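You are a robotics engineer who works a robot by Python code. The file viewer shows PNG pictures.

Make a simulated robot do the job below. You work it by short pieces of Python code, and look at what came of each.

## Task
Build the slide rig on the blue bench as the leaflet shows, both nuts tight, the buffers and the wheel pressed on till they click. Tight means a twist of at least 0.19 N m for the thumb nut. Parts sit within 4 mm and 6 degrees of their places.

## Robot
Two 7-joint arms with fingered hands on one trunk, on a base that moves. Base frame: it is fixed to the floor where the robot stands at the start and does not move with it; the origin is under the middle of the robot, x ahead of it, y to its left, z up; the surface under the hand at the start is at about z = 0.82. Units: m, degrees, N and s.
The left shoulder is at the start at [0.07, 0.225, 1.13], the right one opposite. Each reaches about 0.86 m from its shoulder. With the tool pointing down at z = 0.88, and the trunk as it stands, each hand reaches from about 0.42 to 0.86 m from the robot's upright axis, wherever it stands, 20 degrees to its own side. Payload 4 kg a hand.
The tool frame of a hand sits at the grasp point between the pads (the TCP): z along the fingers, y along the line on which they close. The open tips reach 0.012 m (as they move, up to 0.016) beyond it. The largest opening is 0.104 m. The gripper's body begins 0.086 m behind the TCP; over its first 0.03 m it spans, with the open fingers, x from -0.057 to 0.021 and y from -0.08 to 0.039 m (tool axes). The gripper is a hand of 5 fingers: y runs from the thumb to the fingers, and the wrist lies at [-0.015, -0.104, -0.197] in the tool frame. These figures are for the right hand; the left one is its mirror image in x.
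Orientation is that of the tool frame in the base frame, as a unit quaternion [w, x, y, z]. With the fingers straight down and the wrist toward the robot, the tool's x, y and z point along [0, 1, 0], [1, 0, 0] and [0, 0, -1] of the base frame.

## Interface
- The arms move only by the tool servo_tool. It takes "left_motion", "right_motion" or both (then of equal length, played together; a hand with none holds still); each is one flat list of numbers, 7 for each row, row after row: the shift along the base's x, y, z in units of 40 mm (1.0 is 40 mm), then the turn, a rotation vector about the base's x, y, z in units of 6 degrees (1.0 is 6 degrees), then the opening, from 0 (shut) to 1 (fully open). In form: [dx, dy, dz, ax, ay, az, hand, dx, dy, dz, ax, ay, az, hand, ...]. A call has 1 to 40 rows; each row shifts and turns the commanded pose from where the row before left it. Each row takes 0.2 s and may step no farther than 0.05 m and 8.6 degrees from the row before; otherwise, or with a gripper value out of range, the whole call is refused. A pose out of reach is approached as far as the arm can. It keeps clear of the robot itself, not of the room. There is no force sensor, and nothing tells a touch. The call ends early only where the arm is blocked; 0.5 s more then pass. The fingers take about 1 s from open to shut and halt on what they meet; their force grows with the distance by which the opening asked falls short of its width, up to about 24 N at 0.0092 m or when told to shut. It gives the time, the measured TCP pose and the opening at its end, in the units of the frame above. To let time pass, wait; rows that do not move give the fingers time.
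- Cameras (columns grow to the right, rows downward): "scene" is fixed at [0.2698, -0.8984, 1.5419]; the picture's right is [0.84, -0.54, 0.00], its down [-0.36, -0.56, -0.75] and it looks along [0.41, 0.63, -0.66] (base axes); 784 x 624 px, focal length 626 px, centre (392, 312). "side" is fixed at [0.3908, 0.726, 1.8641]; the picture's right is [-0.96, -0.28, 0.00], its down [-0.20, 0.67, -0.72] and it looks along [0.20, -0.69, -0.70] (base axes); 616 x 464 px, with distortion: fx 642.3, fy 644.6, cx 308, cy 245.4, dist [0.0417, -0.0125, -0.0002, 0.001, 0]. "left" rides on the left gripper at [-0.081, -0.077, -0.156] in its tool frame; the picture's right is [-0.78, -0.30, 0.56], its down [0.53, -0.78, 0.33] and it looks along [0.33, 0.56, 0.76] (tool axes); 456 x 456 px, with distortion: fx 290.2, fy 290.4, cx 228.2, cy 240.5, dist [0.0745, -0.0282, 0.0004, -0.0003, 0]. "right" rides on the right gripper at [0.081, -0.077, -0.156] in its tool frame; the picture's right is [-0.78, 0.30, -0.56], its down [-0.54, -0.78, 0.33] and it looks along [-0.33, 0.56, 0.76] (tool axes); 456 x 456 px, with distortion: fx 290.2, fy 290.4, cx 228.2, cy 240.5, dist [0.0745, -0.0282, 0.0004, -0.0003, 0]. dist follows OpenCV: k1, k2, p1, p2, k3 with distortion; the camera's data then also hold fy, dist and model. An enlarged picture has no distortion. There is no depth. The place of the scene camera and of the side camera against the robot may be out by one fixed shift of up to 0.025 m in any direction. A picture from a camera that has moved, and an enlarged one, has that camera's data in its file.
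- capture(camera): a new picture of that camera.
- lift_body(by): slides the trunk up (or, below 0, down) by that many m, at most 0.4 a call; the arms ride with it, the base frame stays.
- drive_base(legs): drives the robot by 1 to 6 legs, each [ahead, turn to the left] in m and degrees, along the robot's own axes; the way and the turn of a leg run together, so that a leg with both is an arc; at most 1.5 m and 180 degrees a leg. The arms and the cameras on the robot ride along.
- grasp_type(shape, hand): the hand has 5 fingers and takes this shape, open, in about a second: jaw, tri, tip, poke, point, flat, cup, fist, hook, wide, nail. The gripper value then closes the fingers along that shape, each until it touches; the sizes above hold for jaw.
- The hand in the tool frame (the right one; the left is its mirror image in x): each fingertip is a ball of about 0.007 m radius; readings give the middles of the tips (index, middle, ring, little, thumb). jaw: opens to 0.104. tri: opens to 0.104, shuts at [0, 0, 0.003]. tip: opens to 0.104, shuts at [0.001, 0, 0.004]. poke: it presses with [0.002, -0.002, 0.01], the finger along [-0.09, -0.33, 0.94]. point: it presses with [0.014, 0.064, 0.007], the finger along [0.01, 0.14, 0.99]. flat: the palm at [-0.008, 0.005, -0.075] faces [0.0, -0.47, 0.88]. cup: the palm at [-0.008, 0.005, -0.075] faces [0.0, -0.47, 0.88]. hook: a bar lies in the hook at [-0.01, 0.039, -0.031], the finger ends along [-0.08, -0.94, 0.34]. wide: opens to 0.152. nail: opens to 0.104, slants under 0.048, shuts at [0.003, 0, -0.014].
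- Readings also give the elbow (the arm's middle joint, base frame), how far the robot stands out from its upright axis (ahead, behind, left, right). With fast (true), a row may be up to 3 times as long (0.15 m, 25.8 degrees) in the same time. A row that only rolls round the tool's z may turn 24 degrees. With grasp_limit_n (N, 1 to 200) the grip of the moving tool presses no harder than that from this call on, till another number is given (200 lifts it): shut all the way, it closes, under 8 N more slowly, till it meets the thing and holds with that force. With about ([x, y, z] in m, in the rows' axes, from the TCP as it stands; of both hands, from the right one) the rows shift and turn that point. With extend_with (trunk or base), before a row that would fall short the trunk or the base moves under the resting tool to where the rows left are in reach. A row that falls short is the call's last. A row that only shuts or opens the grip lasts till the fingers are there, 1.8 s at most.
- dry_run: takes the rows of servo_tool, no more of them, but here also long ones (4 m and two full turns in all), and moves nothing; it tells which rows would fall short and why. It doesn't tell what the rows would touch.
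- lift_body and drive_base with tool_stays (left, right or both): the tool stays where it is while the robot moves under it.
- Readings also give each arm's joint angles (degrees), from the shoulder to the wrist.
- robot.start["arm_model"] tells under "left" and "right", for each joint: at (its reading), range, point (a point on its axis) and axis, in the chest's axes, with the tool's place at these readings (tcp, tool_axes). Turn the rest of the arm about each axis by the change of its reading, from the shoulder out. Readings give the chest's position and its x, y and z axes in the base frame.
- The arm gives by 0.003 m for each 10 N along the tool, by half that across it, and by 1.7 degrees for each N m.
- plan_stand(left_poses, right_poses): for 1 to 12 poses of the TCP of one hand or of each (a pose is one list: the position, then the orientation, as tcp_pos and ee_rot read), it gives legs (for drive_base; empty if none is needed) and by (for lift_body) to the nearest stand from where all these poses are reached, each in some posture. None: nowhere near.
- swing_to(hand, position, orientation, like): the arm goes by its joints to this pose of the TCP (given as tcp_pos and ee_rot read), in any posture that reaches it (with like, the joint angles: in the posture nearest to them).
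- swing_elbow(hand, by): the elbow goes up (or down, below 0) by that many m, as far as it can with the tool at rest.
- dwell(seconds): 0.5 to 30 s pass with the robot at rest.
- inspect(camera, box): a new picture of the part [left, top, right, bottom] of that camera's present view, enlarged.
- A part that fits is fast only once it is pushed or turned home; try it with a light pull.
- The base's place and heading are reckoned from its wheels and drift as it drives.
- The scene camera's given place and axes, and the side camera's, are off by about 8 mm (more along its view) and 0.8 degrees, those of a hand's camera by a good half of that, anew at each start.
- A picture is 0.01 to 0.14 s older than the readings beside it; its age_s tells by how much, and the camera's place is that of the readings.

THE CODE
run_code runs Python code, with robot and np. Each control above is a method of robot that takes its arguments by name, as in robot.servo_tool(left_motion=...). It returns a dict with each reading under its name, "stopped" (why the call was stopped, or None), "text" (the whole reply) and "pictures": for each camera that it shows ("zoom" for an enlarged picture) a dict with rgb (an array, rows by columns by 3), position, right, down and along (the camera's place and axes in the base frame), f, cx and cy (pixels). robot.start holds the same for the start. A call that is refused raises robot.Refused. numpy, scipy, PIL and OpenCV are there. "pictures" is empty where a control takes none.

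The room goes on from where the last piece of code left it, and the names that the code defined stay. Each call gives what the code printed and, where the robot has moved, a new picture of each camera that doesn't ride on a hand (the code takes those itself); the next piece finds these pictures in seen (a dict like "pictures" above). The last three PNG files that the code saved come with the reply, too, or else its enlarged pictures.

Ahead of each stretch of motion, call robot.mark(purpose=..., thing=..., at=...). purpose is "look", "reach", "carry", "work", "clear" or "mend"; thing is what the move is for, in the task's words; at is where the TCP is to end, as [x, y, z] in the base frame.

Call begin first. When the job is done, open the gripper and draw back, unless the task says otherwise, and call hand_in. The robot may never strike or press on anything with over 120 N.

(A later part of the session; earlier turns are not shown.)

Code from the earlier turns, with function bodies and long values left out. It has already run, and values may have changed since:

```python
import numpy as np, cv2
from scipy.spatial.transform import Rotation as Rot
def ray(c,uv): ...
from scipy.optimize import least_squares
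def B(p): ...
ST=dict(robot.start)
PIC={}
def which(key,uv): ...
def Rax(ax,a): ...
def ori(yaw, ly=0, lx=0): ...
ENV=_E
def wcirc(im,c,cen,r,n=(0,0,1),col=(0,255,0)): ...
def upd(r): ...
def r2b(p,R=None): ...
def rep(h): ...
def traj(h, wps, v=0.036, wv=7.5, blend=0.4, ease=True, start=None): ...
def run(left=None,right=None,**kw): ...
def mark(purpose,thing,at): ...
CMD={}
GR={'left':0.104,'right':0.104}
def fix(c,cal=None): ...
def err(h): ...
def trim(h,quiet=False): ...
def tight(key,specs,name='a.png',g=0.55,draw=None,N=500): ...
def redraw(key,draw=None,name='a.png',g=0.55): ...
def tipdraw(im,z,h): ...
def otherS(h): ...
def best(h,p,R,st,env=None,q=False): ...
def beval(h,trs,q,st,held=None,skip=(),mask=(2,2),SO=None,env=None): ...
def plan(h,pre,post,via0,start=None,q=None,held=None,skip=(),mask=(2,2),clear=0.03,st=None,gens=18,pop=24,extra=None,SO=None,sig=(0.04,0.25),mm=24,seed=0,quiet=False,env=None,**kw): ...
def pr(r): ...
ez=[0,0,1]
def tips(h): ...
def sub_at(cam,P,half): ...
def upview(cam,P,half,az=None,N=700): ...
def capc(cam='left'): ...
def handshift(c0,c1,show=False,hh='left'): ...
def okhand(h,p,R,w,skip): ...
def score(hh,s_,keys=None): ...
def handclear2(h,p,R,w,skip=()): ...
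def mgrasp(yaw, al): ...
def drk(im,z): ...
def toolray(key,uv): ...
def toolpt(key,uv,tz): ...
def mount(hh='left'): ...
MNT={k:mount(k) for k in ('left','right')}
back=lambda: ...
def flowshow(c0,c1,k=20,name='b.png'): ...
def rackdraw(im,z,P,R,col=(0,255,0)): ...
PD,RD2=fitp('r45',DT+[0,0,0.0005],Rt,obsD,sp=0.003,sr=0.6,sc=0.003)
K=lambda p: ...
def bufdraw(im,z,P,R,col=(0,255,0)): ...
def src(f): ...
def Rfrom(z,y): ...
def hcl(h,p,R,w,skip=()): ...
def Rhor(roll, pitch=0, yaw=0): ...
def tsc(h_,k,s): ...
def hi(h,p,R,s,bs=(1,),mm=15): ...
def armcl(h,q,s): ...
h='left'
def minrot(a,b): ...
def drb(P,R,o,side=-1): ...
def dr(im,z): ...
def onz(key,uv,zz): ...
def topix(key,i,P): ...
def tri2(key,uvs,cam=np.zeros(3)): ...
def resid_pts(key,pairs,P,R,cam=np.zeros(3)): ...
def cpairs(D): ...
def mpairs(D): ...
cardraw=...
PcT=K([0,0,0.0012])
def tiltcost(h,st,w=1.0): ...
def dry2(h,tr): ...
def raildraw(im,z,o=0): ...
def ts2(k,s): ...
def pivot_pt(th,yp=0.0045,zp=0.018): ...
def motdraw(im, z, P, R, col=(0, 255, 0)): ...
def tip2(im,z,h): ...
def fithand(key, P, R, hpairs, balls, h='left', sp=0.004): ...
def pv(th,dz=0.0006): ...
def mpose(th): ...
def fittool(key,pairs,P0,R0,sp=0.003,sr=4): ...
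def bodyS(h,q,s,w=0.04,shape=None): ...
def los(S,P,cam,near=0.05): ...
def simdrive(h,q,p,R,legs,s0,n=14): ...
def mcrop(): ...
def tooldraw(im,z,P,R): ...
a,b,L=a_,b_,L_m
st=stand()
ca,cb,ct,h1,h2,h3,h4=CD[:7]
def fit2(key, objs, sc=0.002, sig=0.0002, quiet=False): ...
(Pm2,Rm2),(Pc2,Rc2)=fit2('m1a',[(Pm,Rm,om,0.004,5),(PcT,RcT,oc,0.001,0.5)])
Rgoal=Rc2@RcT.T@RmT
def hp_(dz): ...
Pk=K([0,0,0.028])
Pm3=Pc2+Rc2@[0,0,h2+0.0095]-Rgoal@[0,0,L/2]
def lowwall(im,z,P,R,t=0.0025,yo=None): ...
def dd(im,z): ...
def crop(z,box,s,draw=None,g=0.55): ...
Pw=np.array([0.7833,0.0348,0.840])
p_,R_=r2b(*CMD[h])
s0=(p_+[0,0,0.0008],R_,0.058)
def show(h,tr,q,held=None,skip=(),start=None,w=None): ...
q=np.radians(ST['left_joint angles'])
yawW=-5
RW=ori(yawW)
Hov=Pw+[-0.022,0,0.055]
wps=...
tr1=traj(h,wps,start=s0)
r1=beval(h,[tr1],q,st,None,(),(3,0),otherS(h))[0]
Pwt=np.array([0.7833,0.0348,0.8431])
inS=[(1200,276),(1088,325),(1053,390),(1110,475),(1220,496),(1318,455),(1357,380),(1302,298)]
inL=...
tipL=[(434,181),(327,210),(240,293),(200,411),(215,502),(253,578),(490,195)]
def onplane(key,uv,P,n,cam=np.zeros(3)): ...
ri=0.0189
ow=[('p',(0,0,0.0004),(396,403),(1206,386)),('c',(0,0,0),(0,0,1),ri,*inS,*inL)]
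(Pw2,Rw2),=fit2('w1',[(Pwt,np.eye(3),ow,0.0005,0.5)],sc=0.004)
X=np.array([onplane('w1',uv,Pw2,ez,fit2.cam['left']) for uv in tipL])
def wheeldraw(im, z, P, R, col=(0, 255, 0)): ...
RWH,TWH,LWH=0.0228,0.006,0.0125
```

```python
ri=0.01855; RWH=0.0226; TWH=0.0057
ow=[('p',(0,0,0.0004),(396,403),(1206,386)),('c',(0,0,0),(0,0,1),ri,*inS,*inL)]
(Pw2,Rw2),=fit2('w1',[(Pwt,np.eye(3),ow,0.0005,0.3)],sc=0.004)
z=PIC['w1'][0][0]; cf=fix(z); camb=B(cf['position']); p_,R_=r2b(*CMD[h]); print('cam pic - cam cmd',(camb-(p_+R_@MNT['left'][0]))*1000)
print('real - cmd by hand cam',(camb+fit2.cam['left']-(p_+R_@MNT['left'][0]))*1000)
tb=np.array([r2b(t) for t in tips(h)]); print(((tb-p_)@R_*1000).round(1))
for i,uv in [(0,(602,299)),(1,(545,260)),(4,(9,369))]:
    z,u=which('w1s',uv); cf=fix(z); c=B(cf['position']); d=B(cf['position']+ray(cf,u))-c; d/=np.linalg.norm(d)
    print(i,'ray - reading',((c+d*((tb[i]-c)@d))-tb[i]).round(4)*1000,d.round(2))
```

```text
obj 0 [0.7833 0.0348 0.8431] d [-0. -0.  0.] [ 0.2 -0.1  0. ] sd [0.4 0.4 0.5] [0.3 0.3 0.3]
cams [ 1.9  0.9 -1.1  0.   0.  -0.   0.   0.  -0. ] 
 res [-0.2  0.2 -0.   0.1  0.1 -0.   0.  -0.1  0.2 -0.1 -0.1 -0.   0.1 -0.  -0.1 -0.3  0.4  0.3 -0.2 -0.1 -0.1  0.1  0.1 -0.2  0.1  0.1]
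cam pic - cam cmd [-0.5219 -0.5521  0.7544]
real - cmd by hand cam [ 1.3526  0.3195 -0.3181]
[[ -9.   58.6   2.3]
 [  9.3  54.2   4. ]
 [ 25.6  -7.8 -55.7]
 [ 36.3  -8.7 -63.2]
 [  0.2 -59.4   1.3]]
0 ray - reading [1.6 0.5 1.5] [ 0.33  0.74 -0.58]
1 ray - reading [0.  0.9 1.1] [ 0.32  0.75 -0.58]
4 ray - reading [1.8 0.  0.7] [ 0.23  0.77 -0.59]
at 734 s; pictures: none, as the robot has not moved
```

```python
oW=np.array([0.0013,0.0006,0.0005])
cW=np.array([0.0001,-0.001,0.0035])
pg=Pw2+[0,0,-TWH/2]-RW@cW-oW
trd=traj(h,[(pg+[-0.003,0,0.026],RW,0.062,0.015),(pg+[0,0,0.012],RW,0.058,0.01),(pg,RW,0.058,0.008)]); q=np.radians(ST['left_joint angles'])
rd=beval(h,[trd],q,st,None,('wheel',),(0,4))[0]; pr(rd); print(dry2(h,trd),pg)
mark('reach','wheel',pg)
run(left=trd); trim(h)
tight('w2',[('left',Pw,0.045),('side',Pw,0.05)],name='a.png',N=800,draw=lambda im,z:(tipdraw(im,z,h),wheeldraw(im,z,Pw2,Rw2)))
tight('w2s',[('scene',Pw+[0,0,0.01],0.06)],name='b.png',N=700,draw=lambda im,z:(tipdraw(im,z,h),wheeldraw(im,z,Pw2,Rw2)))
p_,R_=r2b(*CMD[h]); tb=np.array([r2b(t) for t in tips(h)]); print(((tb-p_)@R_*1000).round(1))
```

```text
{'m': 65, 'mend': 66, 'hand': 27, 'arm': 80, 'body': 80, 'other': 1000, 'travel': 35, 'jump': 3, 'n': 8, 'e': 0} [ 51.  49. -81.  76.  29. -45.  73.]
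every row is in reach [0.7829 0.034  0.8433]
left t=736.4 tcp [0.7825 0.0331 0.8423] err mm [-0.5 -0.9 -1. ] deg [-0.15 -0.17  0.09] w 0.0532 q [49.8, 48.5, -79.6, 75.9, 28.6, -45.4, 73.0] el [0.502 0.275 1.178]
left reading-cmd [-0.7 -0.2 -0.7] [-0.15 -0.17  0.09]
[[ -8.   32.9   4.6]
 [  8.6  34.1   2.9]
 [ 25.   -7.5 -55.2]
 [ 37.2  -8.4 -62.4]
 [ -0.3 -33.7   2.6]]
at 736 s; pictures: scene, side, a.png, b.png
```

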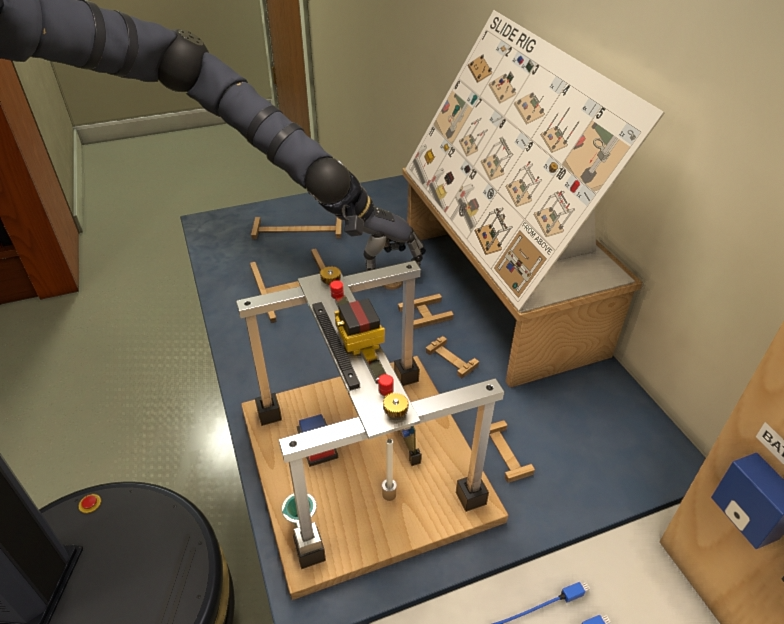

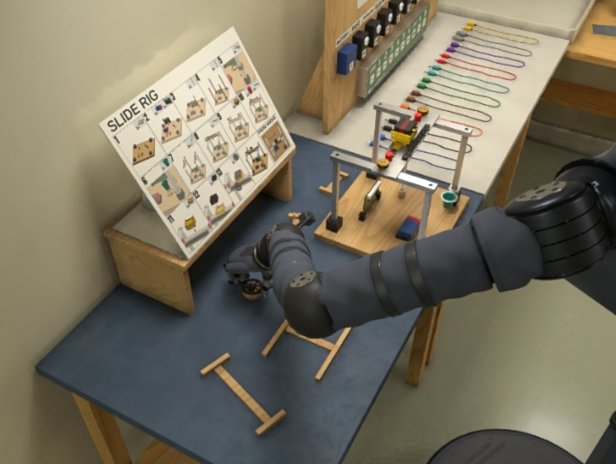

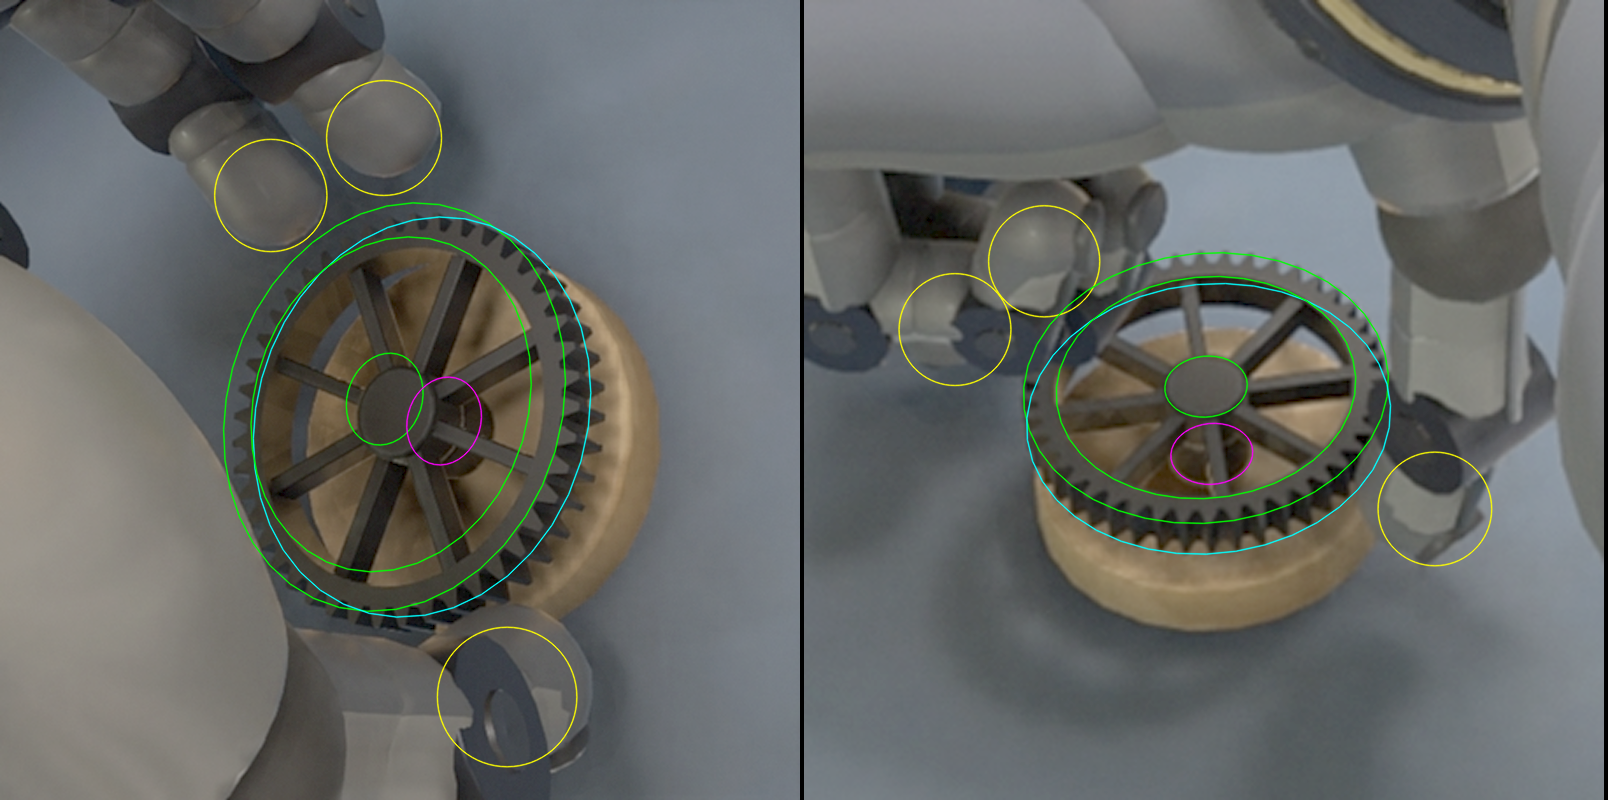

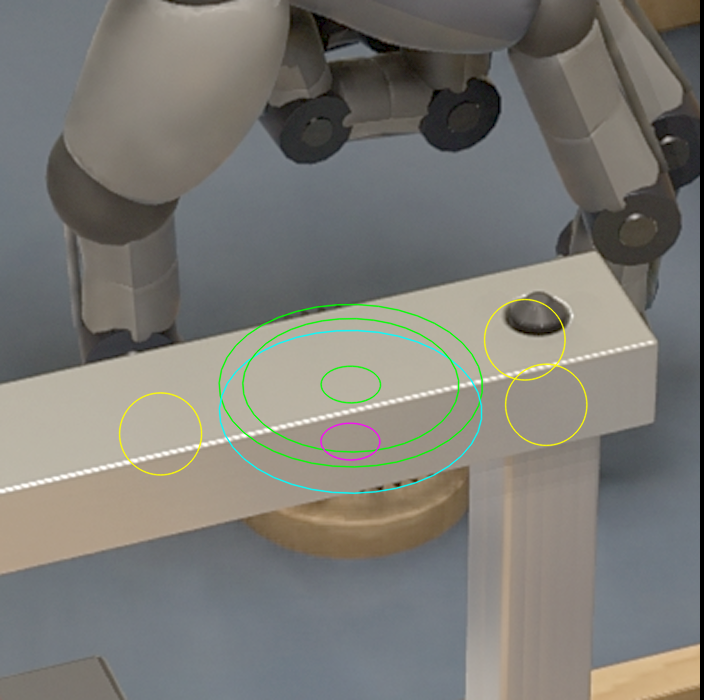

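```python
redraw('w2',name='a.png',g=0.45)
```

```text
at 736 s; pictures: a.png
```

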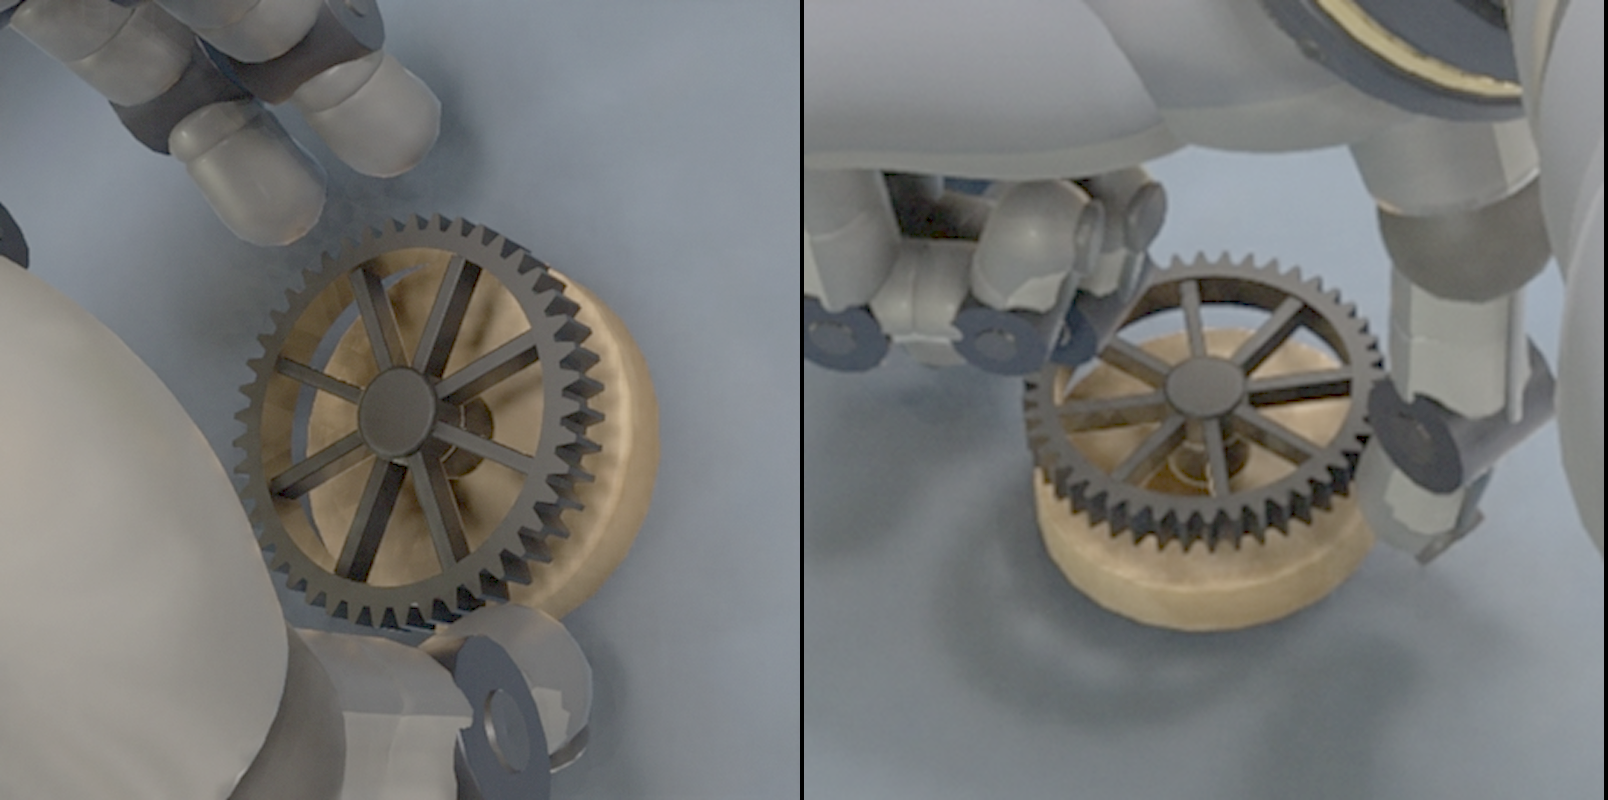

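```python
def wheeltool(key,cen,inner,P0,n0=np.array([0,0,-1.]),sr=0.5):
    def f(x):
        P=P0+x[:3]; n=Rot.from_rotvec([x[3],x[4],0]).as_matrix()@n0; r=[]
        c,d=toolray(key,cen); d=d/np.linalg.norm(d); r+=list(np.cross(P+n*0.0004-c,d)/0.00015)
        for uv in inner:
            c,d=toolray(key,uv); X=c+d*((P-c)@n)/(d@n)-P; r.append((np.linalg.norm(X)-ri)/0.00015)
        return np.r_[r,x[:3]/0.004,x[3:]/np.radians(sr)]
    s=least_squares(f,np.zeros(5),x_scale=0.001); sd=np.sqrt(np.diag(np.linalg.inv(s.jac.T@s.jac)))
    P=P0+s.x[:3]; n=Rot.from_rotvec([s.x[3],s.x[4],0]).as_matrix()@n0
    print('face centre in tool',(P*1000).round(1),'tilt',np.degrees(s.x[3:]).round(1),'sd',(sd[:3]*1000).round(1),np.degrees(sd[3:]).round(1),'rms',np.sqrt((s.fun[:-5]**2).mean()).round(2)); return P,n
Pf,nf=wheeltool('w2',(396,413),[(420,248),(352,270),(277,357),(262,430),(270,485),(334,570),(375,583),(467,556),(533,456),(545,390),(534,332),(477,262)],np.array([0,-0.001,0.0007]))
for uv in [(270,190),(384,120),(515,680)]:
    c,d=toolray('w2',uv); print([( (c+d*(zz-c[2])/d[2])*1000).round(1) for zz in (0.002,0.003,0.004)])
c,d=toolray('w2',(396,413)); print([( (c+d*(zz-c[2])/d[2])*1000).round(1) for zz in (-0.001,0.0,0.001,0.002)])
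```

```text
face centre in tool [ 1.8 -0.9  0.9] tilt [-0.1  0.4] sd [0.3 0.2 0.5] [0.4 0.3] rms 1.07
[array([ 9.5, 34.4,  2. ]), array([10. , 35.1,  3. ]), array([10.6, 35.8,  4. ])]
[array([-8.5, 33.5,  2. ]), array([-8. , 34.2,  3. ]), array([-7.5, 34.9,  4. ])]
[array([ -0.7, -32.6,   2. ]), array([ -0.2, -32.3,   3. ]), array([  0.3, -32. ,   4. ])]
[array([ 1. , -2.1, -1. ]), array([ 1.5, -1.6,  0. ]), array([ 2. , -1.1,  1. ]), array([ 2.5, -0.6,  2. ])]
at 736 s; pictures: none, as the robot has not moved
```

```python
p_,R_=r2b(*CMD[h]); pg=p_+R_@[0.0012,-0.0022,0]
mark('reach','wheel',pg)
run(left=[(pg,R_,0.054),(pg,R_,0.0)],grasp_limit_n=9)
err(h)
tight('w3',[('left',Pw,0.045),('side',Pw,0.05)],name='a.png',N=800,g=0.45)
tb=np.array([r2b(t) for t in tips(h)]); print(((tb-pg)@R_*1000).round(1))
```

```text
left t=737.9 tcp [0.781  0.0351 0.8421] err mm [ 0.3 -0.2 -1. ] deg [-0.03 -0.2   0.07] w 0.0390 q [49.6, 48.7, -79.5, 76.3, 28.3, -45.6, 73.3] el [0.499 0.272 1.179]
left reading-cmd (bench axes) [[0.3, -0.2, -1.0], [-0.4, -0.6, 0.8], [0.9, 0.5, -1.5]] mean [ 0.3 -0.1 -0.6]
[[ -8.5  24.9   4.4]
 [  9.4  26.3   3.2]
 [ 24.9  -6.3 -56.8]
 [ 36.3  -8.3 -62. ]
 [  0.1 -27.    3.9]]
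at 738 s; pictures: scene, side, a.png
```

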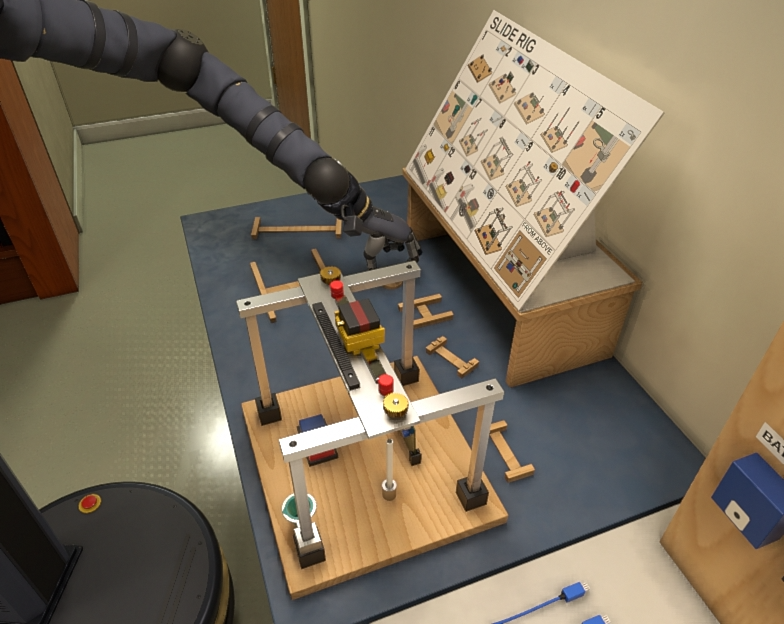

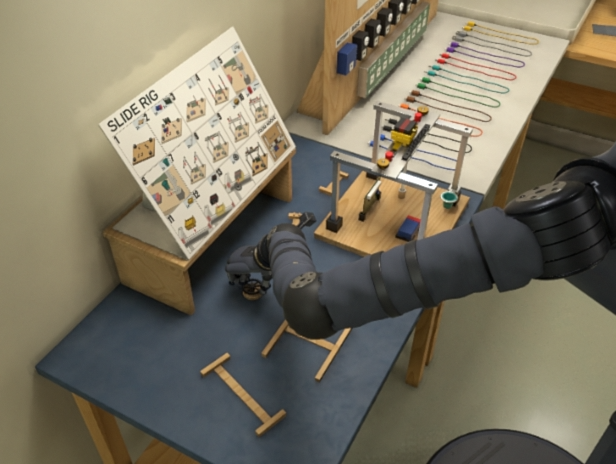

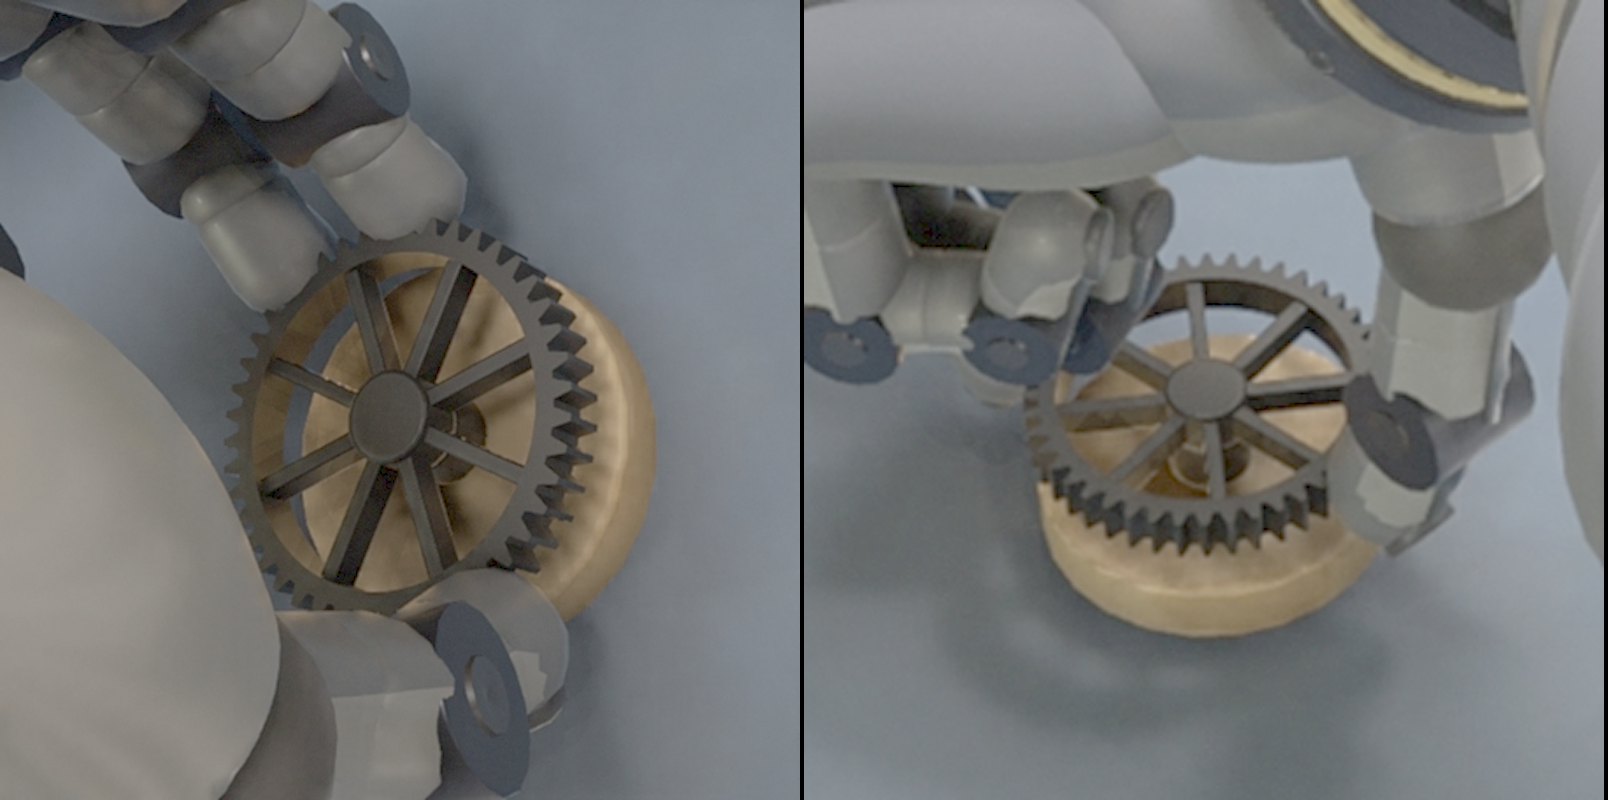

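```python
om=[('p',(-a,b,0),(497,179),(996,362)),('p',(a,b,0),(611,395),(1133,186)),('p',(a,b,L),(305,471),(1419,269)),('p',(-a,b,L),(201,250),(1283,449)),('p',(0,0,0.0436),(185,436),(1416,449))]
oc=[('p',(-ca,cb,h1),(293,703)),('p',(-ca,-cb,h1),(656,609)),('p',(-ca,-cb,h2),(655,537)),('p',(-ca,-cb,h4),(654,479)),('p',(-ca,cb,h4),(285,570),(1455,343)),('p',(-ca,cb,h2),(289,630)),('p',(ca,cb,h4),(163,308),(1301,553)),
    ('p',(ca,cb,h1),(1284,706)),('p',(ca,-cb,h1),(929,598)),('p',(ca,-cb,h4),(942,447)),('p',(ca,cb,h2),(1293,620)),('p',(ca,-cb,h2),(937,520))]
(PmS,RmS),(PcS,RcS)=fit2('m4',[(Pm3,Rgoal,om,0.002,2),(Pc2,Rc2,oc,0.002,1)])
redraw('m4',lambda im,z:(motdraw(im,z,PmS-fit2.cam[z['cam']],RmS),cardraw(im,z,PcS-fit2.cam[z['cam']],RcS,(255,0,255))),name='a.png')
print('motor centre in carriage',(RcS.T@(PmS+RmS@[0,0,L/2]-PcS)*1000).round(2),'axis',RmS[:,2].round(3),'carriage vs target',(PcS-PcT)*1000)
print('shaft tip',PmS+RmS@[0,0,0.0436])
Pf,nf=wheeltool('w3',(388,417),[(410,252),(345,274),(268,361),(252,430),(260,488),(324,574),(372,592),(458,562),(525,462),(538,395),(527,337),(469,266)],np.array([0,0.001,0.0007]))
```

```text
obj 0 [ 0.6232 -0.3258  1.0891] d [ 0.6 -0.3  0.3] [-0.5 -0.2 -0.3] sd [0.2 0.5 0.4] [0.3 0.3 0.2]
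obj 1 [ 0.6051 -0.3258  1.0612] d [ 0.2 -0.4 -0.1] [-0.4  0.   0.2] sd [0.2 0.5 0.4] [0.3 0.2 0.2]
cams [ 0.  -0.  -0.   0.  -0.  -0.  -0.1  0.5 -0.4] 
 res [ 0.  -0.  -0.  -0.2 -0.3  0.  -0.1  0.1 -0.  -0.  -0.  -0.1 -0.1  0.1  0.1  0.2  0.2 -0.  -0.1  0.   0.2  0.1  0.2 -0.   0.2 -0.1 -0.2  0.1  0.1  0.2 -0.  -0.1  0.  -0.1 -0.2 -0.1 -0.  -0.1  0.
  0.2  0.2  0.1  0.1 -0.   0.1 -0.  -0.3  0.2 -0.  -0.1  0.  -0.1  0.3 -0.2 -0.   0.   0.   0.1  0.1 -0.1  0.   0.2 -0.1 -0.   0.1 -0.  -0.   0.2 -0.   0.2 -0.2 -0.1]
motor centre in carriage [ 0.01 -0.35 27.97] axis [-1.     0.01   0.001] carriage vs target [0.169  0.6021 0.4149]
shaft tip [ 0.5796 -0.3254  1.0892]
face centre in tool [ 1.6 -0.  -0. ] tilt [-0.2  0.5] sd [0.3 0.3 0.5] [0.4 0.3] rms 1.27
at 738 s; pictures: a.png
```

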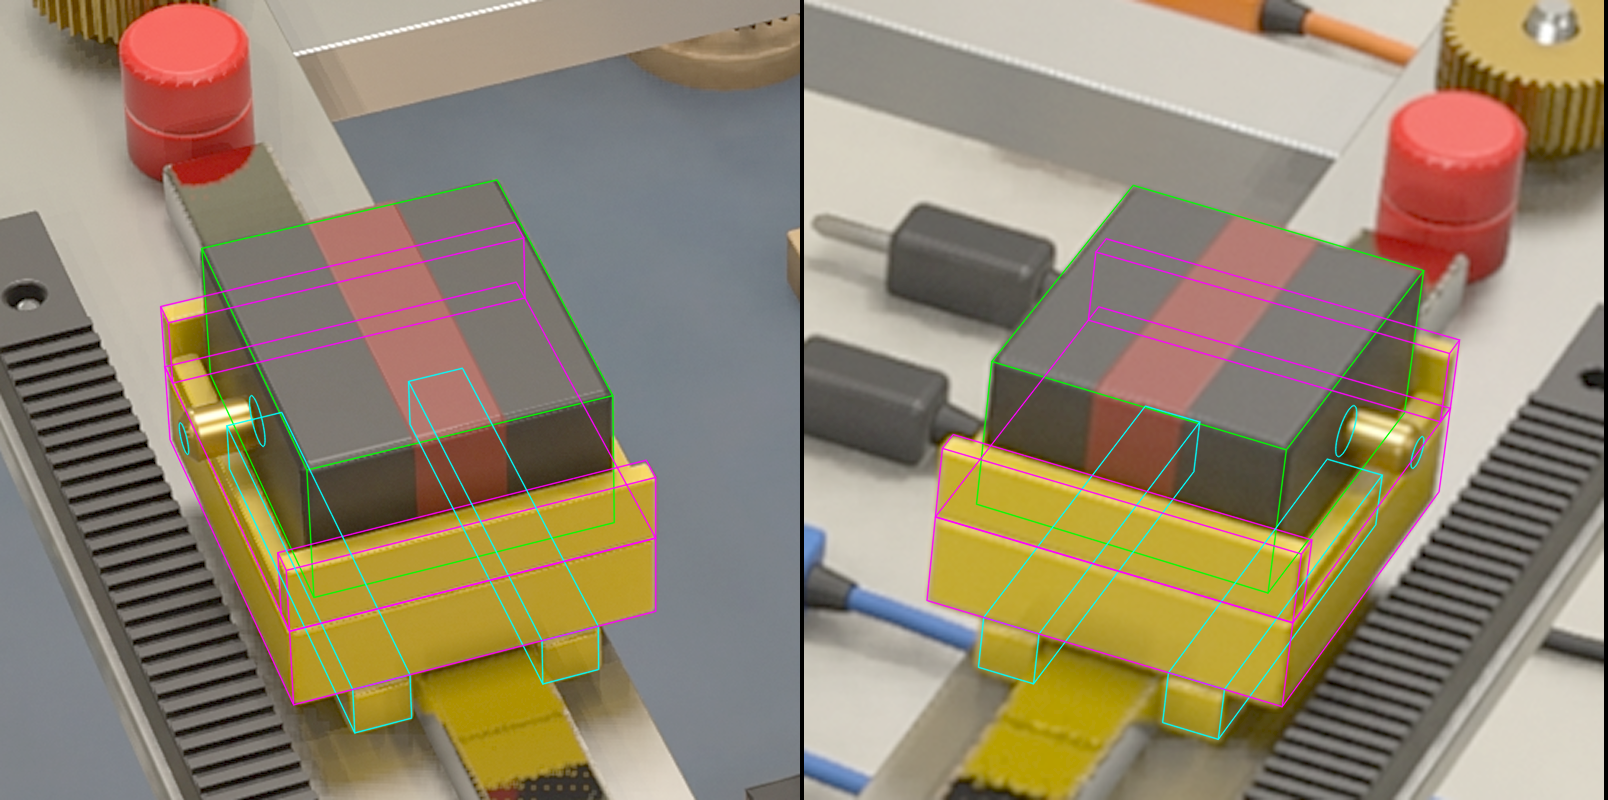

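```python
ENV.pop('wheel',None); ENV['wring']=(np.array([0.7833,0.0348,0.827]),np.array([0.023,0.023,0.004]),np.eye(3))
ENV['motor']=(PmS+RmS@[0,0,L/2],np.array([a,b,L/2]),RmS); ENV['shaft']=(PmS+RmS@[0,0,L+0.00425],np.array([0.003,0.003,0.00425]),RmS)
axs=RD2[:,0]*0 if False else -RmS[:,2]; axs=np.array([1,-0.006,0.0]); axs/=np.linalg.norm(axs)
Stip=PmS+RmS@[0,0,0.0436]; Pf=np.array([0.0013,0.0,0.0003])
RP=Rhor(172,0,-0.35)
ppre=Stip-axs*(0.008+LWH)-RP@Pf; print(ppre,RP[:,2])
HW=np.array([[0.0013+0.018*np.cos(t),0.018*np.sin(t),0.003,0.005] for t in np.radians(np.arange(0,360,30))]+[[0.0013,0,0.008,0.0055]])
p_,R_=r2b(*CMD[h]); q=np.radians(ST['left_joint angles'])
wps=[(p_+[-0.001,0,0.028],R_,0.0,0.012),(np.array([0.70,-0.03,1.04]),ori(-30,-18),0.0),(np.array([0.595,-0.22,1.155]),ori(-70,-58),0.0),(ppre+[-0.008,0.006,0.026],Rhor(172,6),0.0,0.025),(ppre,RP,0.0,0.012)]
tr2=traj(h,wps); r2=show(h,tr2,q,held=HW,skip=('wring',),w=0.04); print(dry2(h,tr2))
SL=bodyS(h,r2['Q'][-1],st); print('LOS left body to shaft',los(SL,Stip,'scene',0.015),los(SL,Stip,'side',0.015))
hr='right'; qr=np.radians(ST['right_joint angles'])
PmC=PmS+RmS@[0,0,L/2]
for yaw,ly,lx in [(90,0,0),(90,10,0),(90,-10,0),(90,0,10),(90,0,-10)]:
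    R=ori(yaw,ly,lx); p=PmC+[0.004,0,0.0095-0.003]-R@[0,-0.001,0.003]
    print(yaw,ly,lx,R[:,2].round(2),handclear2(hr,p,R,0.04,('motor',)),best(hr,p,R,st,q=True))
```

```text
[ 0.5588 -0.3254  1.0879] [ 1.     -0.0061  0.    ]
{'m': 15, 'mend': 18, 'hand': 4, 'arm': 77, 'body': 80, 'other': 332, 'travel': 378, 'jump': 7, 'n': 25, 'e': 0} [  78.    1. -123.  100.  -22.  -97.   36.]
0 [0.781 0.035 0.845] step 2 0.0 0.0 37:shelf [ 50.  49. -80.  77.  29. -46.  73.] 67.0
1 [0.78  0.035 0.853] step 8 0.0 0.0 32:shelf [ 50.  50. -79.  78.  29. -47.  73.] 68.0
2 [0.779 0.035 0.865] step 12 0.2 0.0 29:shelf [ 51.  51. -79.  81.  30. -49.  72.] 66.0
3 [0.773 0.03  0.885] step 22 2.5 0.0 33:shelf [ 53.  52. -79.  85.  30. -52.  71.] 63.0
4 [0.759 0.019 0.914] step 34 5.1 0.0 36:shelf [ 55.  54. -80.  92.  30. -57.  68.] 58.0
5 [0.745 0.007 0.944] step 36 5.5 0.0 51:shelf [ 58.  55. -81.  98.  31. -62.  64.] 53.0
6 [ 0.731 -0.005  0.975] step 36 5.5 0.0 74:shelf [ 62.  55. -81. 103.  32. -67.  60.] 48.0
7 [ 0.716 -0.017  1.005] step 36 5.5 0.0 80:PFL [ 65.  55. -81. 108.  33. -72.  56.] 43.0
8 [ 0.702 -0.03   1.033] step 34 5.7 0.0 80:PFL [ 68.  54. -81. 112.  34. -77.  53.] 38.0
9 [ 0.688 -0.051  1.053] step 32 6.7 0.0 80:PFL [ 70.  51. -83. 115.  32. -82.  51.] 33.0
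10 [ 0.674 -0.076  1.068] step 32 7.4 0.0 80:PFL [ 72.  47. -84. 118.  29. -86.  49.] 29.0
11 [ 0.66  -0.102  1.083] step 32 7.4 0.0 68:barL [ 74.  42. -86. 119.  26. -90.  46.] 25.0
12 [ 0.647 -0.127  1.098] step 32 7.4 0.0 54:nutL [ 76.  38. -89. 120.  23. -93.  43.] 22.0
13 [ 0.633 -0.152  1.114] step 32 7.4 0.0 41:nutL [ 78.  33. -91. 121.  21. -96.  40.] 19.0
14 [ 0.619 -0.177  1.129] step 32 7.4 0.0 40:nutL [ 81.  28. -93. 121.  20. -98.  36.] 17.0
15 [ 0.605 -0.202  1.144] step 32 7.4 0.0 53:nutL [ 83.  23. -94. 120.  19. -99.  33.] 16.0
16 [ 0.593 -0.226  1.15 ] step 27 6.8 0.0 59:bufL [  84.   19.  -97.  120.   15. -100.   31.] 15.0
17 [ 0.583 -0.247  1.144] step 24 6.7 0.0 43:motor [  84.   16. -102.  118.    8.  -99.   31.] 16.0
18 [ 0.574 -0.268  1.135] step 25 6.8 0.0 26:motor [  83.   12. -107.  116.    1.  -99.   32.] 16.0
19 [ 0.564 -0.289  1.126] step 25 6.8 0.0 23:motor [  82.    8. -111.  113.   -6.  -98.   33.] 17.0
20 [ 0.556 -0.309  1.118] step 23 6.5 0.0 23:shaft [  81.    5. -116.  109.  -12.  -98.   34.] 17.0
21 [ 0.553 -0.32   1.108] step 15 4.4 0.0 25:carrR [  80.    3. -119.  106.  -17.  -97.   34.] 18.0
22 [ 0.556 -0.323  1.097] step 12 2.7 0.0 18:carrR [  79.    1. -122.  103.  -19.  -97.   35.] 18.0
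23 [ 0.558 -0.325  1.089] step 8 1.7 0.0 12:rackR [  78.    1. -123.  101.  -21.  -97.   36.] 18.0
24 [ 0.559 -0.325  1.088] step 2 0.3 0.0 11:rackR [  78.    1. -123.  100.  -22.  -97.   36.] 18.0
every row is in reach
LOS left body to shaft 7 9
90 0 0 [ 0.  0. -1.] 2:carrR (np.float64(1.56), array([  94.,   16., -106.,   54.,  -41.,   75.,   94.]), array([ 0.32, -0.48,  1.34]), np.float64(105.0), np.int64(0))
90 10 0 [ 0.17 -0.   -0.98] 1:carrR (np.float64(1.89), array([ 90.,  24., -96.,  68., -53.,  66.,  97.]), array([ 0.29, -0.51,  1.33]), np.float64(95.0), np.int64(0))
90 -10 0 [-0.17  0.   -0.98] 0:carrR (np.float64(1.11), array([  94.,    6., -115.,   36.,  -30.,   87.,   92.]), array([ 0.35, -0.43,  1.34]), np.float64(115.0), np.int64(0))
90 0 10 [ 0.    0.17 -0.98] -3:carrR (np.float64(1.51), array([  91.,   17., -106.,   49.,  -31.,   77.,   87.]), array([ 0.32, -0.48,  1.33]), np.float64(105.0), np.int64(0))
90 0 -10 [-0.   -0.17 -0.98] -2:carrR (np.float64(1.52), array([  93.,   15., -100.,   58.,  -56.,   76.,  104.]), array([ 0.33, -0.47,  1.34]), np.float64(100.0), np.int64(0))
at 738 s; pictures: scene, side
```

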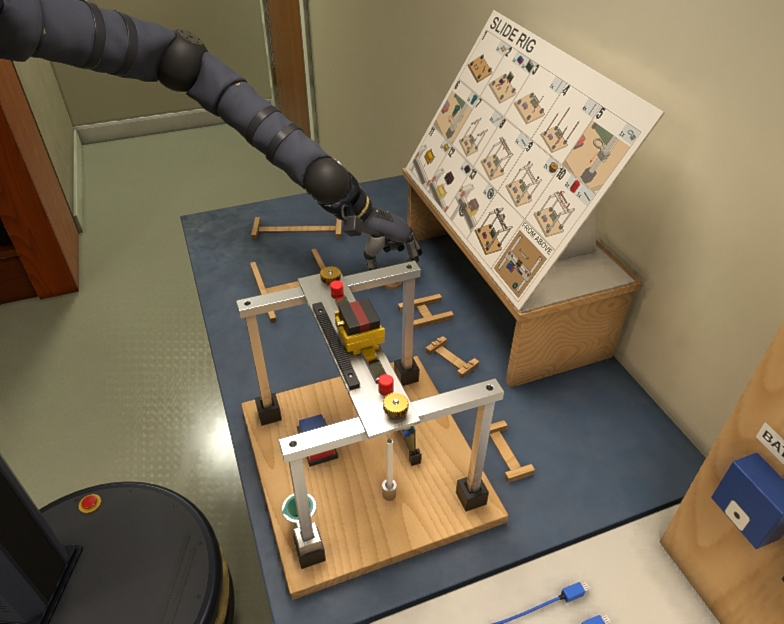

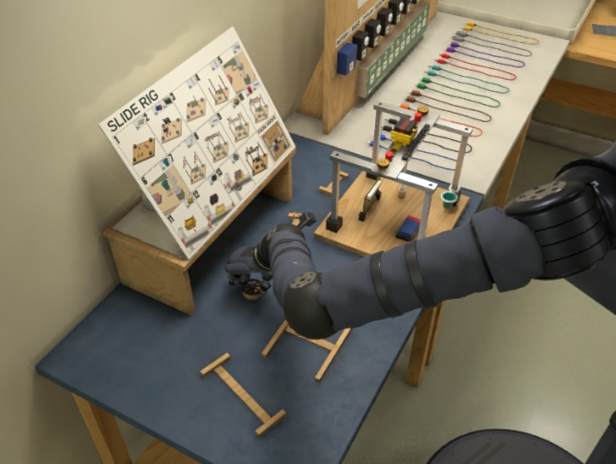

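```python
pr_,Rr_=r2b(*CMD[hr]); print(pr_,Rr_.round(2),GR[hr])
RH=ori(90-0.35,6); pH=PmC+[0.004,0,0.0095-0.003]-RH@[0,-0.001,0.003]; HovR=pH+[0.006,0,0.06]
print('angle',np.degrees(Rot.from_matrix(RH@Rr_.T).as_rotvec()))
from scipy.spatial.transform import Slerp as _S
sl=_S([0,1],Rot.from_matrix([Rr_,RH]))
via=[(np.array([0.36,-0.56,1.17]),sl(0.45).as_matrix()),(np.array([0.55,-0.44,1.21]),sl(0.85).as_matrix())]
wr=[(v[0],v[1],0.045) for v in via]+[(HovR,RH,0.056,0.025)]
trR=traj(hr,wr); rR=show(hr,trR,qr); print(dry2(hr,trR))
SR=bodyS(hr,rR['Q'][-1],st,0.056); print('LOS',los(SR,Stip,'scene',0.015),los(SR,Stip,'side',0.015))
```

```text
[ 0.14   -0.5756  1.0145] [[ 0.08  0.86  0.51]
 [ 0.15 -0.51  0.84]
 [ 0.99  0.01 -0.17]] 0.033
angle [-88.1491 -49.0569  93.157 ]
{'m': 6, 'mend': 13, 'hand': 52, 'arm': 80, 'body': 80, 'other': 270, 'travel': 409, 'jump': 11, 'n': 24, 'e': 0} [  71.   10.  -40.   61.   83. -102.  -72.]
0 [ 0.143 -0.575  1.017] step 4 1.0 0.033 80:PFL [-33.  35.  46.  79. 130. -89. -16.] 26.0
1 [ 0.161 -0.574  1.029] step 21 4.9 0.034 80:PFL [-31.  36.  45.  81. 130. -90. -17.] 25.0
2 [ 0.187 -0.572  1.048] step 32 7.3 0.036 80:PFL [-27.  39.  42.  82. 129. -90. -19.] 25.0
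3 [ 0.213 -0.57   1.066] step 32 7.4 0.037 80:PFL [-22.  42.  39.  83. 129. -91. -20.] 24.0
4 [ 0.239 -0.569  1.085] step 32 7.4 0.038 80:PFL [-16.  45.  35.  84. 128. -92. -22.] 23.0
5 [ 0.266 -0.567  1.103] step 32 7.4 0.04 80:PFL [ -9.  48.  30.  84. 128. -92. -24.] 23.0
6 [ 0.292 -0.565  1.122] step 32 7.4 0.041 80:PFL [ -1.  50.  23.  83. 127. -94. -26.] 21.0
7 [ 0.318 -0.563  1.141] step 32 7.4 0.043 80:PFL [  9.  52.  16.  81. 126. -95. -28.] 20.0
8 [ 0.345 -0.561  1.159] step 32 7.4 0.044 80:PFL [ 20.  52.   9.  78. 124. -98. -31.] 17.0
9 [ 0.371 -0.552  1.171] step 30 7.4 0.045 80:PFL [  29.   50.    2.   77.  121. -100.  -33.] 15.0
10 [ 0.396 -0.537  1.178] step 30 7.4 0.045 80:PFL [  36.   47.   -3.   76.  117. -102.  -36.] 13.0
11 [ 0.422 -0.521  1.183] step 31 7.4 0.045 80:PFL [  43.   44.   -8.   75.  114. -103.  -39.] 12.0
12 [ 0.447 -0.505  1.188] step 31 7.4 0.045 80:PFL [  49.   41.  -13.   73.  110. -105.  -43.] 10.0
13 [ 0.473 -0.489  1.194] step 31 7.4 0.045 80:PFL [  54.   37.  -17.   71.  106. -106.  -47.] 9.0
14 [ 0.499 -0.472  1.199] step 31 7.4 0.045 80:PFL [  60.   33.  -21.   69.  102. -108.  -51.] 7.0
15 [ 0.524 -0.456  1.205] step 31 7.4 0.045 80:PFL [  65.   29.  -25.   65.   99. -109.  -57.] 6.0
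16 [ 0.547 -0.439  1.207] step 28 6.6 0.045 80:PFL [  68.   25.  -28.   62.   95. -109.  -61.] 6.0
17 [ 0.561 -0.42   1.201] step 25 4.4 0.047 80:PFL [  69.   22.  -30.   62.   93. -108.  -64.] 7.0
18 [ 0.573 -0.4    1.192] step 25 3.6 0.049 80:PFL [  69.   20.  -32.   62.   91. -107.  -65.] 8.0
19 [ 0.584 -0.38   1.183] step 25 3.6 0.051 77:motor [  70.   18.  -34.   63.   89. -106.  -67.] 9.0
20 [ 0.595 -0.36   1.175] step 25 3.6 0.053 68:motor [  70.   15.  -36.   62.   87. -104.  -69.] 11.0
21 [ 0.606 -0.341  1.166] step 24 3.5 0.054 58:motor [  70.   13.  -38.   61.   85. -103.  -71.] 12.0
22 [ 0.614 -0.327  1.16 ] step 16 2.4 0.056 52:motor [  71.   11.  -40.   61.   84. -102.  -72.] 13.0
23 [ 0.615 -0.325  1.159] step 3 0.5 0.056 52:motor [  71.   10.  -40.   61.   83. -102.  -72.] 13.0
every row is in reach
LOS 48 49
at 738 s; pictures: scene, side
```

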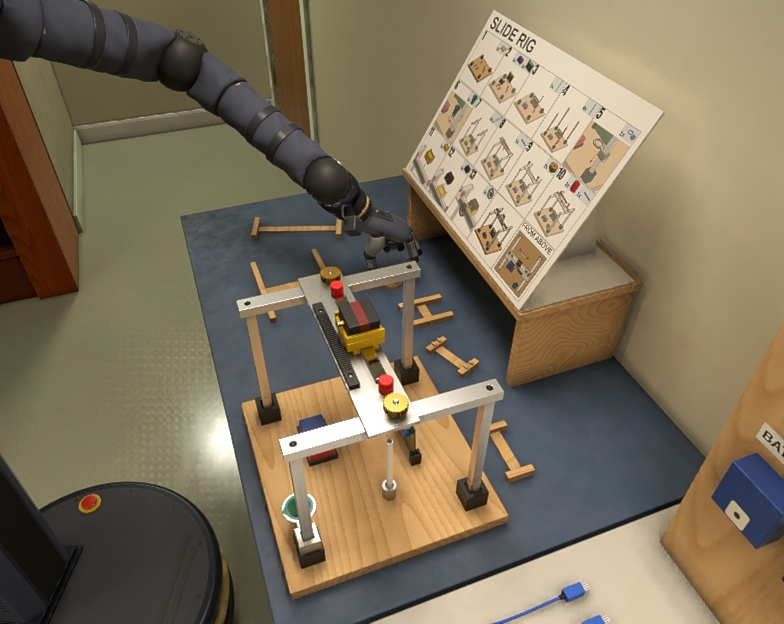

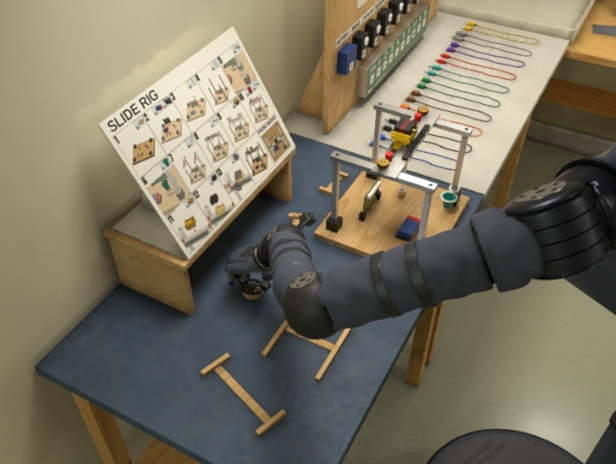

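```python
via=[(np.array([0.36,-0.55,1.12]),sl(0.4).as_matrix()),(np.array([0.55,-0.44,1.175]),Rax([0,1,0],-15)@sl(0.8).as_matrix())]
trR,qR1=plan(hr,[],[(HovR,RH,0.056,0.025)],via,mask=(0,0),gens=25,clear=0.045,mm=20,sig=(0.03,0.2))
rR=show(hr,trR,qr); print(dry2(hr,trR))
ppre=Stip-axs*(0.010+LWH)-RP@Pf+[0,0,0.0015]
wps=[(p_+[-0.001,0,0.028],R_,0.0,0.012),(np.array([0.70,-0.03,1.04]),ori(-30,-18),0.0),(np.array([0.595,-0.22,1.155]),ori(-70,-58),0.0),(ppre+[-0.008,0.006,0.026],Rhor(172,6),0.0,0.025),(ppre,RP,0.0,0.012)]
tr2=traj(h,wps); r2=beval(h,[tr2],q,st,HW,('wring',),(3,0))[0]; pr(r2)
def armdist(qa,qb,wa=0.04,wb=0.056):
    A=bodyS('left',qa,st,wa); Bq=bodyS('right',qb,st,wb); A=np.r_[A[:-15],A[-11:]]; Bq=np.r_[Bq[:-15],Bq[-11:]]
    return (np.linalg.norm(A[:,None,:3]-Bq[None,:,:3],axis=2)-A[:,None,3]-Bq[None,:,3]).min()
n=max(len(tr2),len(trR)); print([round(armdist(r2['Q'][min(k,len(tr2)-1)],rR['Q'][min(k,len(trR)-1)])*1000) for k in range(n)])
SR=bodyS(hr,rR['Q'][-1],st,0.056); print('LOS',los(SR,Stip,'scene',0.015),los(SR,Stip,'side',0.015))
```

```text
right plan cost 69 {'m': 20, 'mend': 20, 'hand': 52, 'arm': 80, 'body': 80, 'other': 1000, 'travel': 533, 'jump': 12, 'n': 24, 'e': 0} qend [ 75.  15. -53.  61.  95. -95. -72.]
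{'m': 20, 'mend': 20, 'hand': 52, 'arm': 80, 'body': 80, 'other': 270, 'travel': 533, 'jump': 12, 'n': 24, 'e': 0} [ 75.  15. -53.  61.  95. -95. -72.]
0 [ 0.143 -0.575  1.018] step 5 1.0 0.033 80:PFL [-34.  35.  46.  80. 130. -89. -16.] 26.0
1 [ 0.155 -0.571  1.038] step 24 4.7 0.034 80:PFL [-33.  35.  47.  84. 130. -89. -16.] 26.0
2 [ 0.174 -0.565  1.068] step 35 6.9 0.035 80:PFL [-32.  37.  48.  89. 130. -88. -16.] 27.0
3 [ 0.193 -0.56   1.097] step 36 7.0 0.035 80:PFL [-30.  39.  48.  93. 130. -87. -16.] 28.0
4 [ 0.212 -0.554  1.127] step 36 7.0 0.036 80:PFL [-28.  42.  48.  97. 130. -87. -16.] 28.0
5 [ 0.231 -0.548  1.157] step 36 7.0 0.037 80:PFL [-24.  46.  47. 100. 130. -86. -16.] 29.0
6 [ 0.25  -0.542  1.186] step 36 7.0 0.038 80:PFL [-20.  50.  45. 102. 130. -85. -17.] 30.0
7 [ 0.269 -0.536  1.216] step 36 7.0 0.039 80:PFL [-15.  55.  42. 103. 131. -84. -18.] 31.0
8 [ 0.288 -0.531  1.245] step 36 7.0 0.04 80:PFL [ -9.  61.  38. 103. 132. -83. -19.] 32.0
9 [ 0.309 -0.522  1.268] step 32 6.8 0.041 80:PFL [ -3.  66.  30. 103. 134. -80. -23.] 30.0
10 [ 0.334 -0.504  1.27 ] step 31 6.3 0.042 80:PFL [  4.  69.  21. 105. 134. -75. -27.] 30.0
11 [ 0.361 -0.482  1.262] step 36 6.1 0.043 80:PFL [ 13.  71.   8. 107. 133. -70. -32.] 31.0
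12 [ 0.388 -0.46   1.255] step 36 6.1 0.044 80:PFL [ 24.  68.  -4. 108. 129. -68. -34.] 35.0
13 [ 0.415 -0.438  1.247] step 36 6.1 0.045 80:PFL [ 33.  63. -11. 109. 123. -68. -36.] 41.0
14 [ 0.442 -0.416  1.239] step 36 6.1 0.046 80:PFL [ 39.  58. -17. 109. 117. -67. -37.] 45.0
15 [ 0.469 -0.393  1.232] step 36 6.1 0.047 80:PFL [ 44.  52. -22. 108. 111. -68. -39.] 46.0
16 [ 0.495 -0.374  1.223] step 33 6.0 0.048 80:PFL [ 48.  47. -27. 106. 107. -69. -42.] 46.0
17 [ 0.517 -0.363  1.213] step 27 6.7 0.05 80:PFL [ 53.  42. -32. 101. 104. -74. -46.] 41.0
18 [ 0.537 -0.355  1.202] step 25 7.3 0.051 80:PFL [ 59.  37. -37.  94. 102. -79. -50.] 36.0
19 [ 0.558 -0.347  1.19 ] step 25 7.3 0.052 80:PFL [ 64.  31. -41.  86. 100. -84. -55.] 31.0
20 [ 0.578 -0.339  1.179] step 25 7.3 0.054 72:motor [ 68.  26. -45.  78.  98. -88. -61.] 27.0
21 [ 0.599 -0.331  1.168] step 24 7.2 0.055 61:motor [ 72.  20. -49.  69.  96. -92. -67.] 23.0
22 [ 0.613 -0.326  1.16 ] step 17 4.9 0.056 53:motor [ 75.  16. -52.  62.  95. -95. -71.] 20.0
23 [ 0.615 -0.325  1.159] step 3 1.0 0.056 52:motor [ 75.  15. -53.  61.  95. -95. -72.] 20.0
every row is in reach
{'m': 15, 'mend': 17, 'hand': 6, 'arm': 79, 'body': 80, 'other': 1000, 'travel': 377, 'jump': 7, 'n': 25, 'e': 0} [  78.    1. -123.  100.  -22.  -98.   36.]
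[723, 710, 691, 661, 620, 579, 539, 502, 465, 423, 369, 314, 265, 223, 183, 120, 66, 29, 11, 15, 44, 49, 60, 64, 65]
LOS 48 49
at 738 s; pictures: scene, side
```

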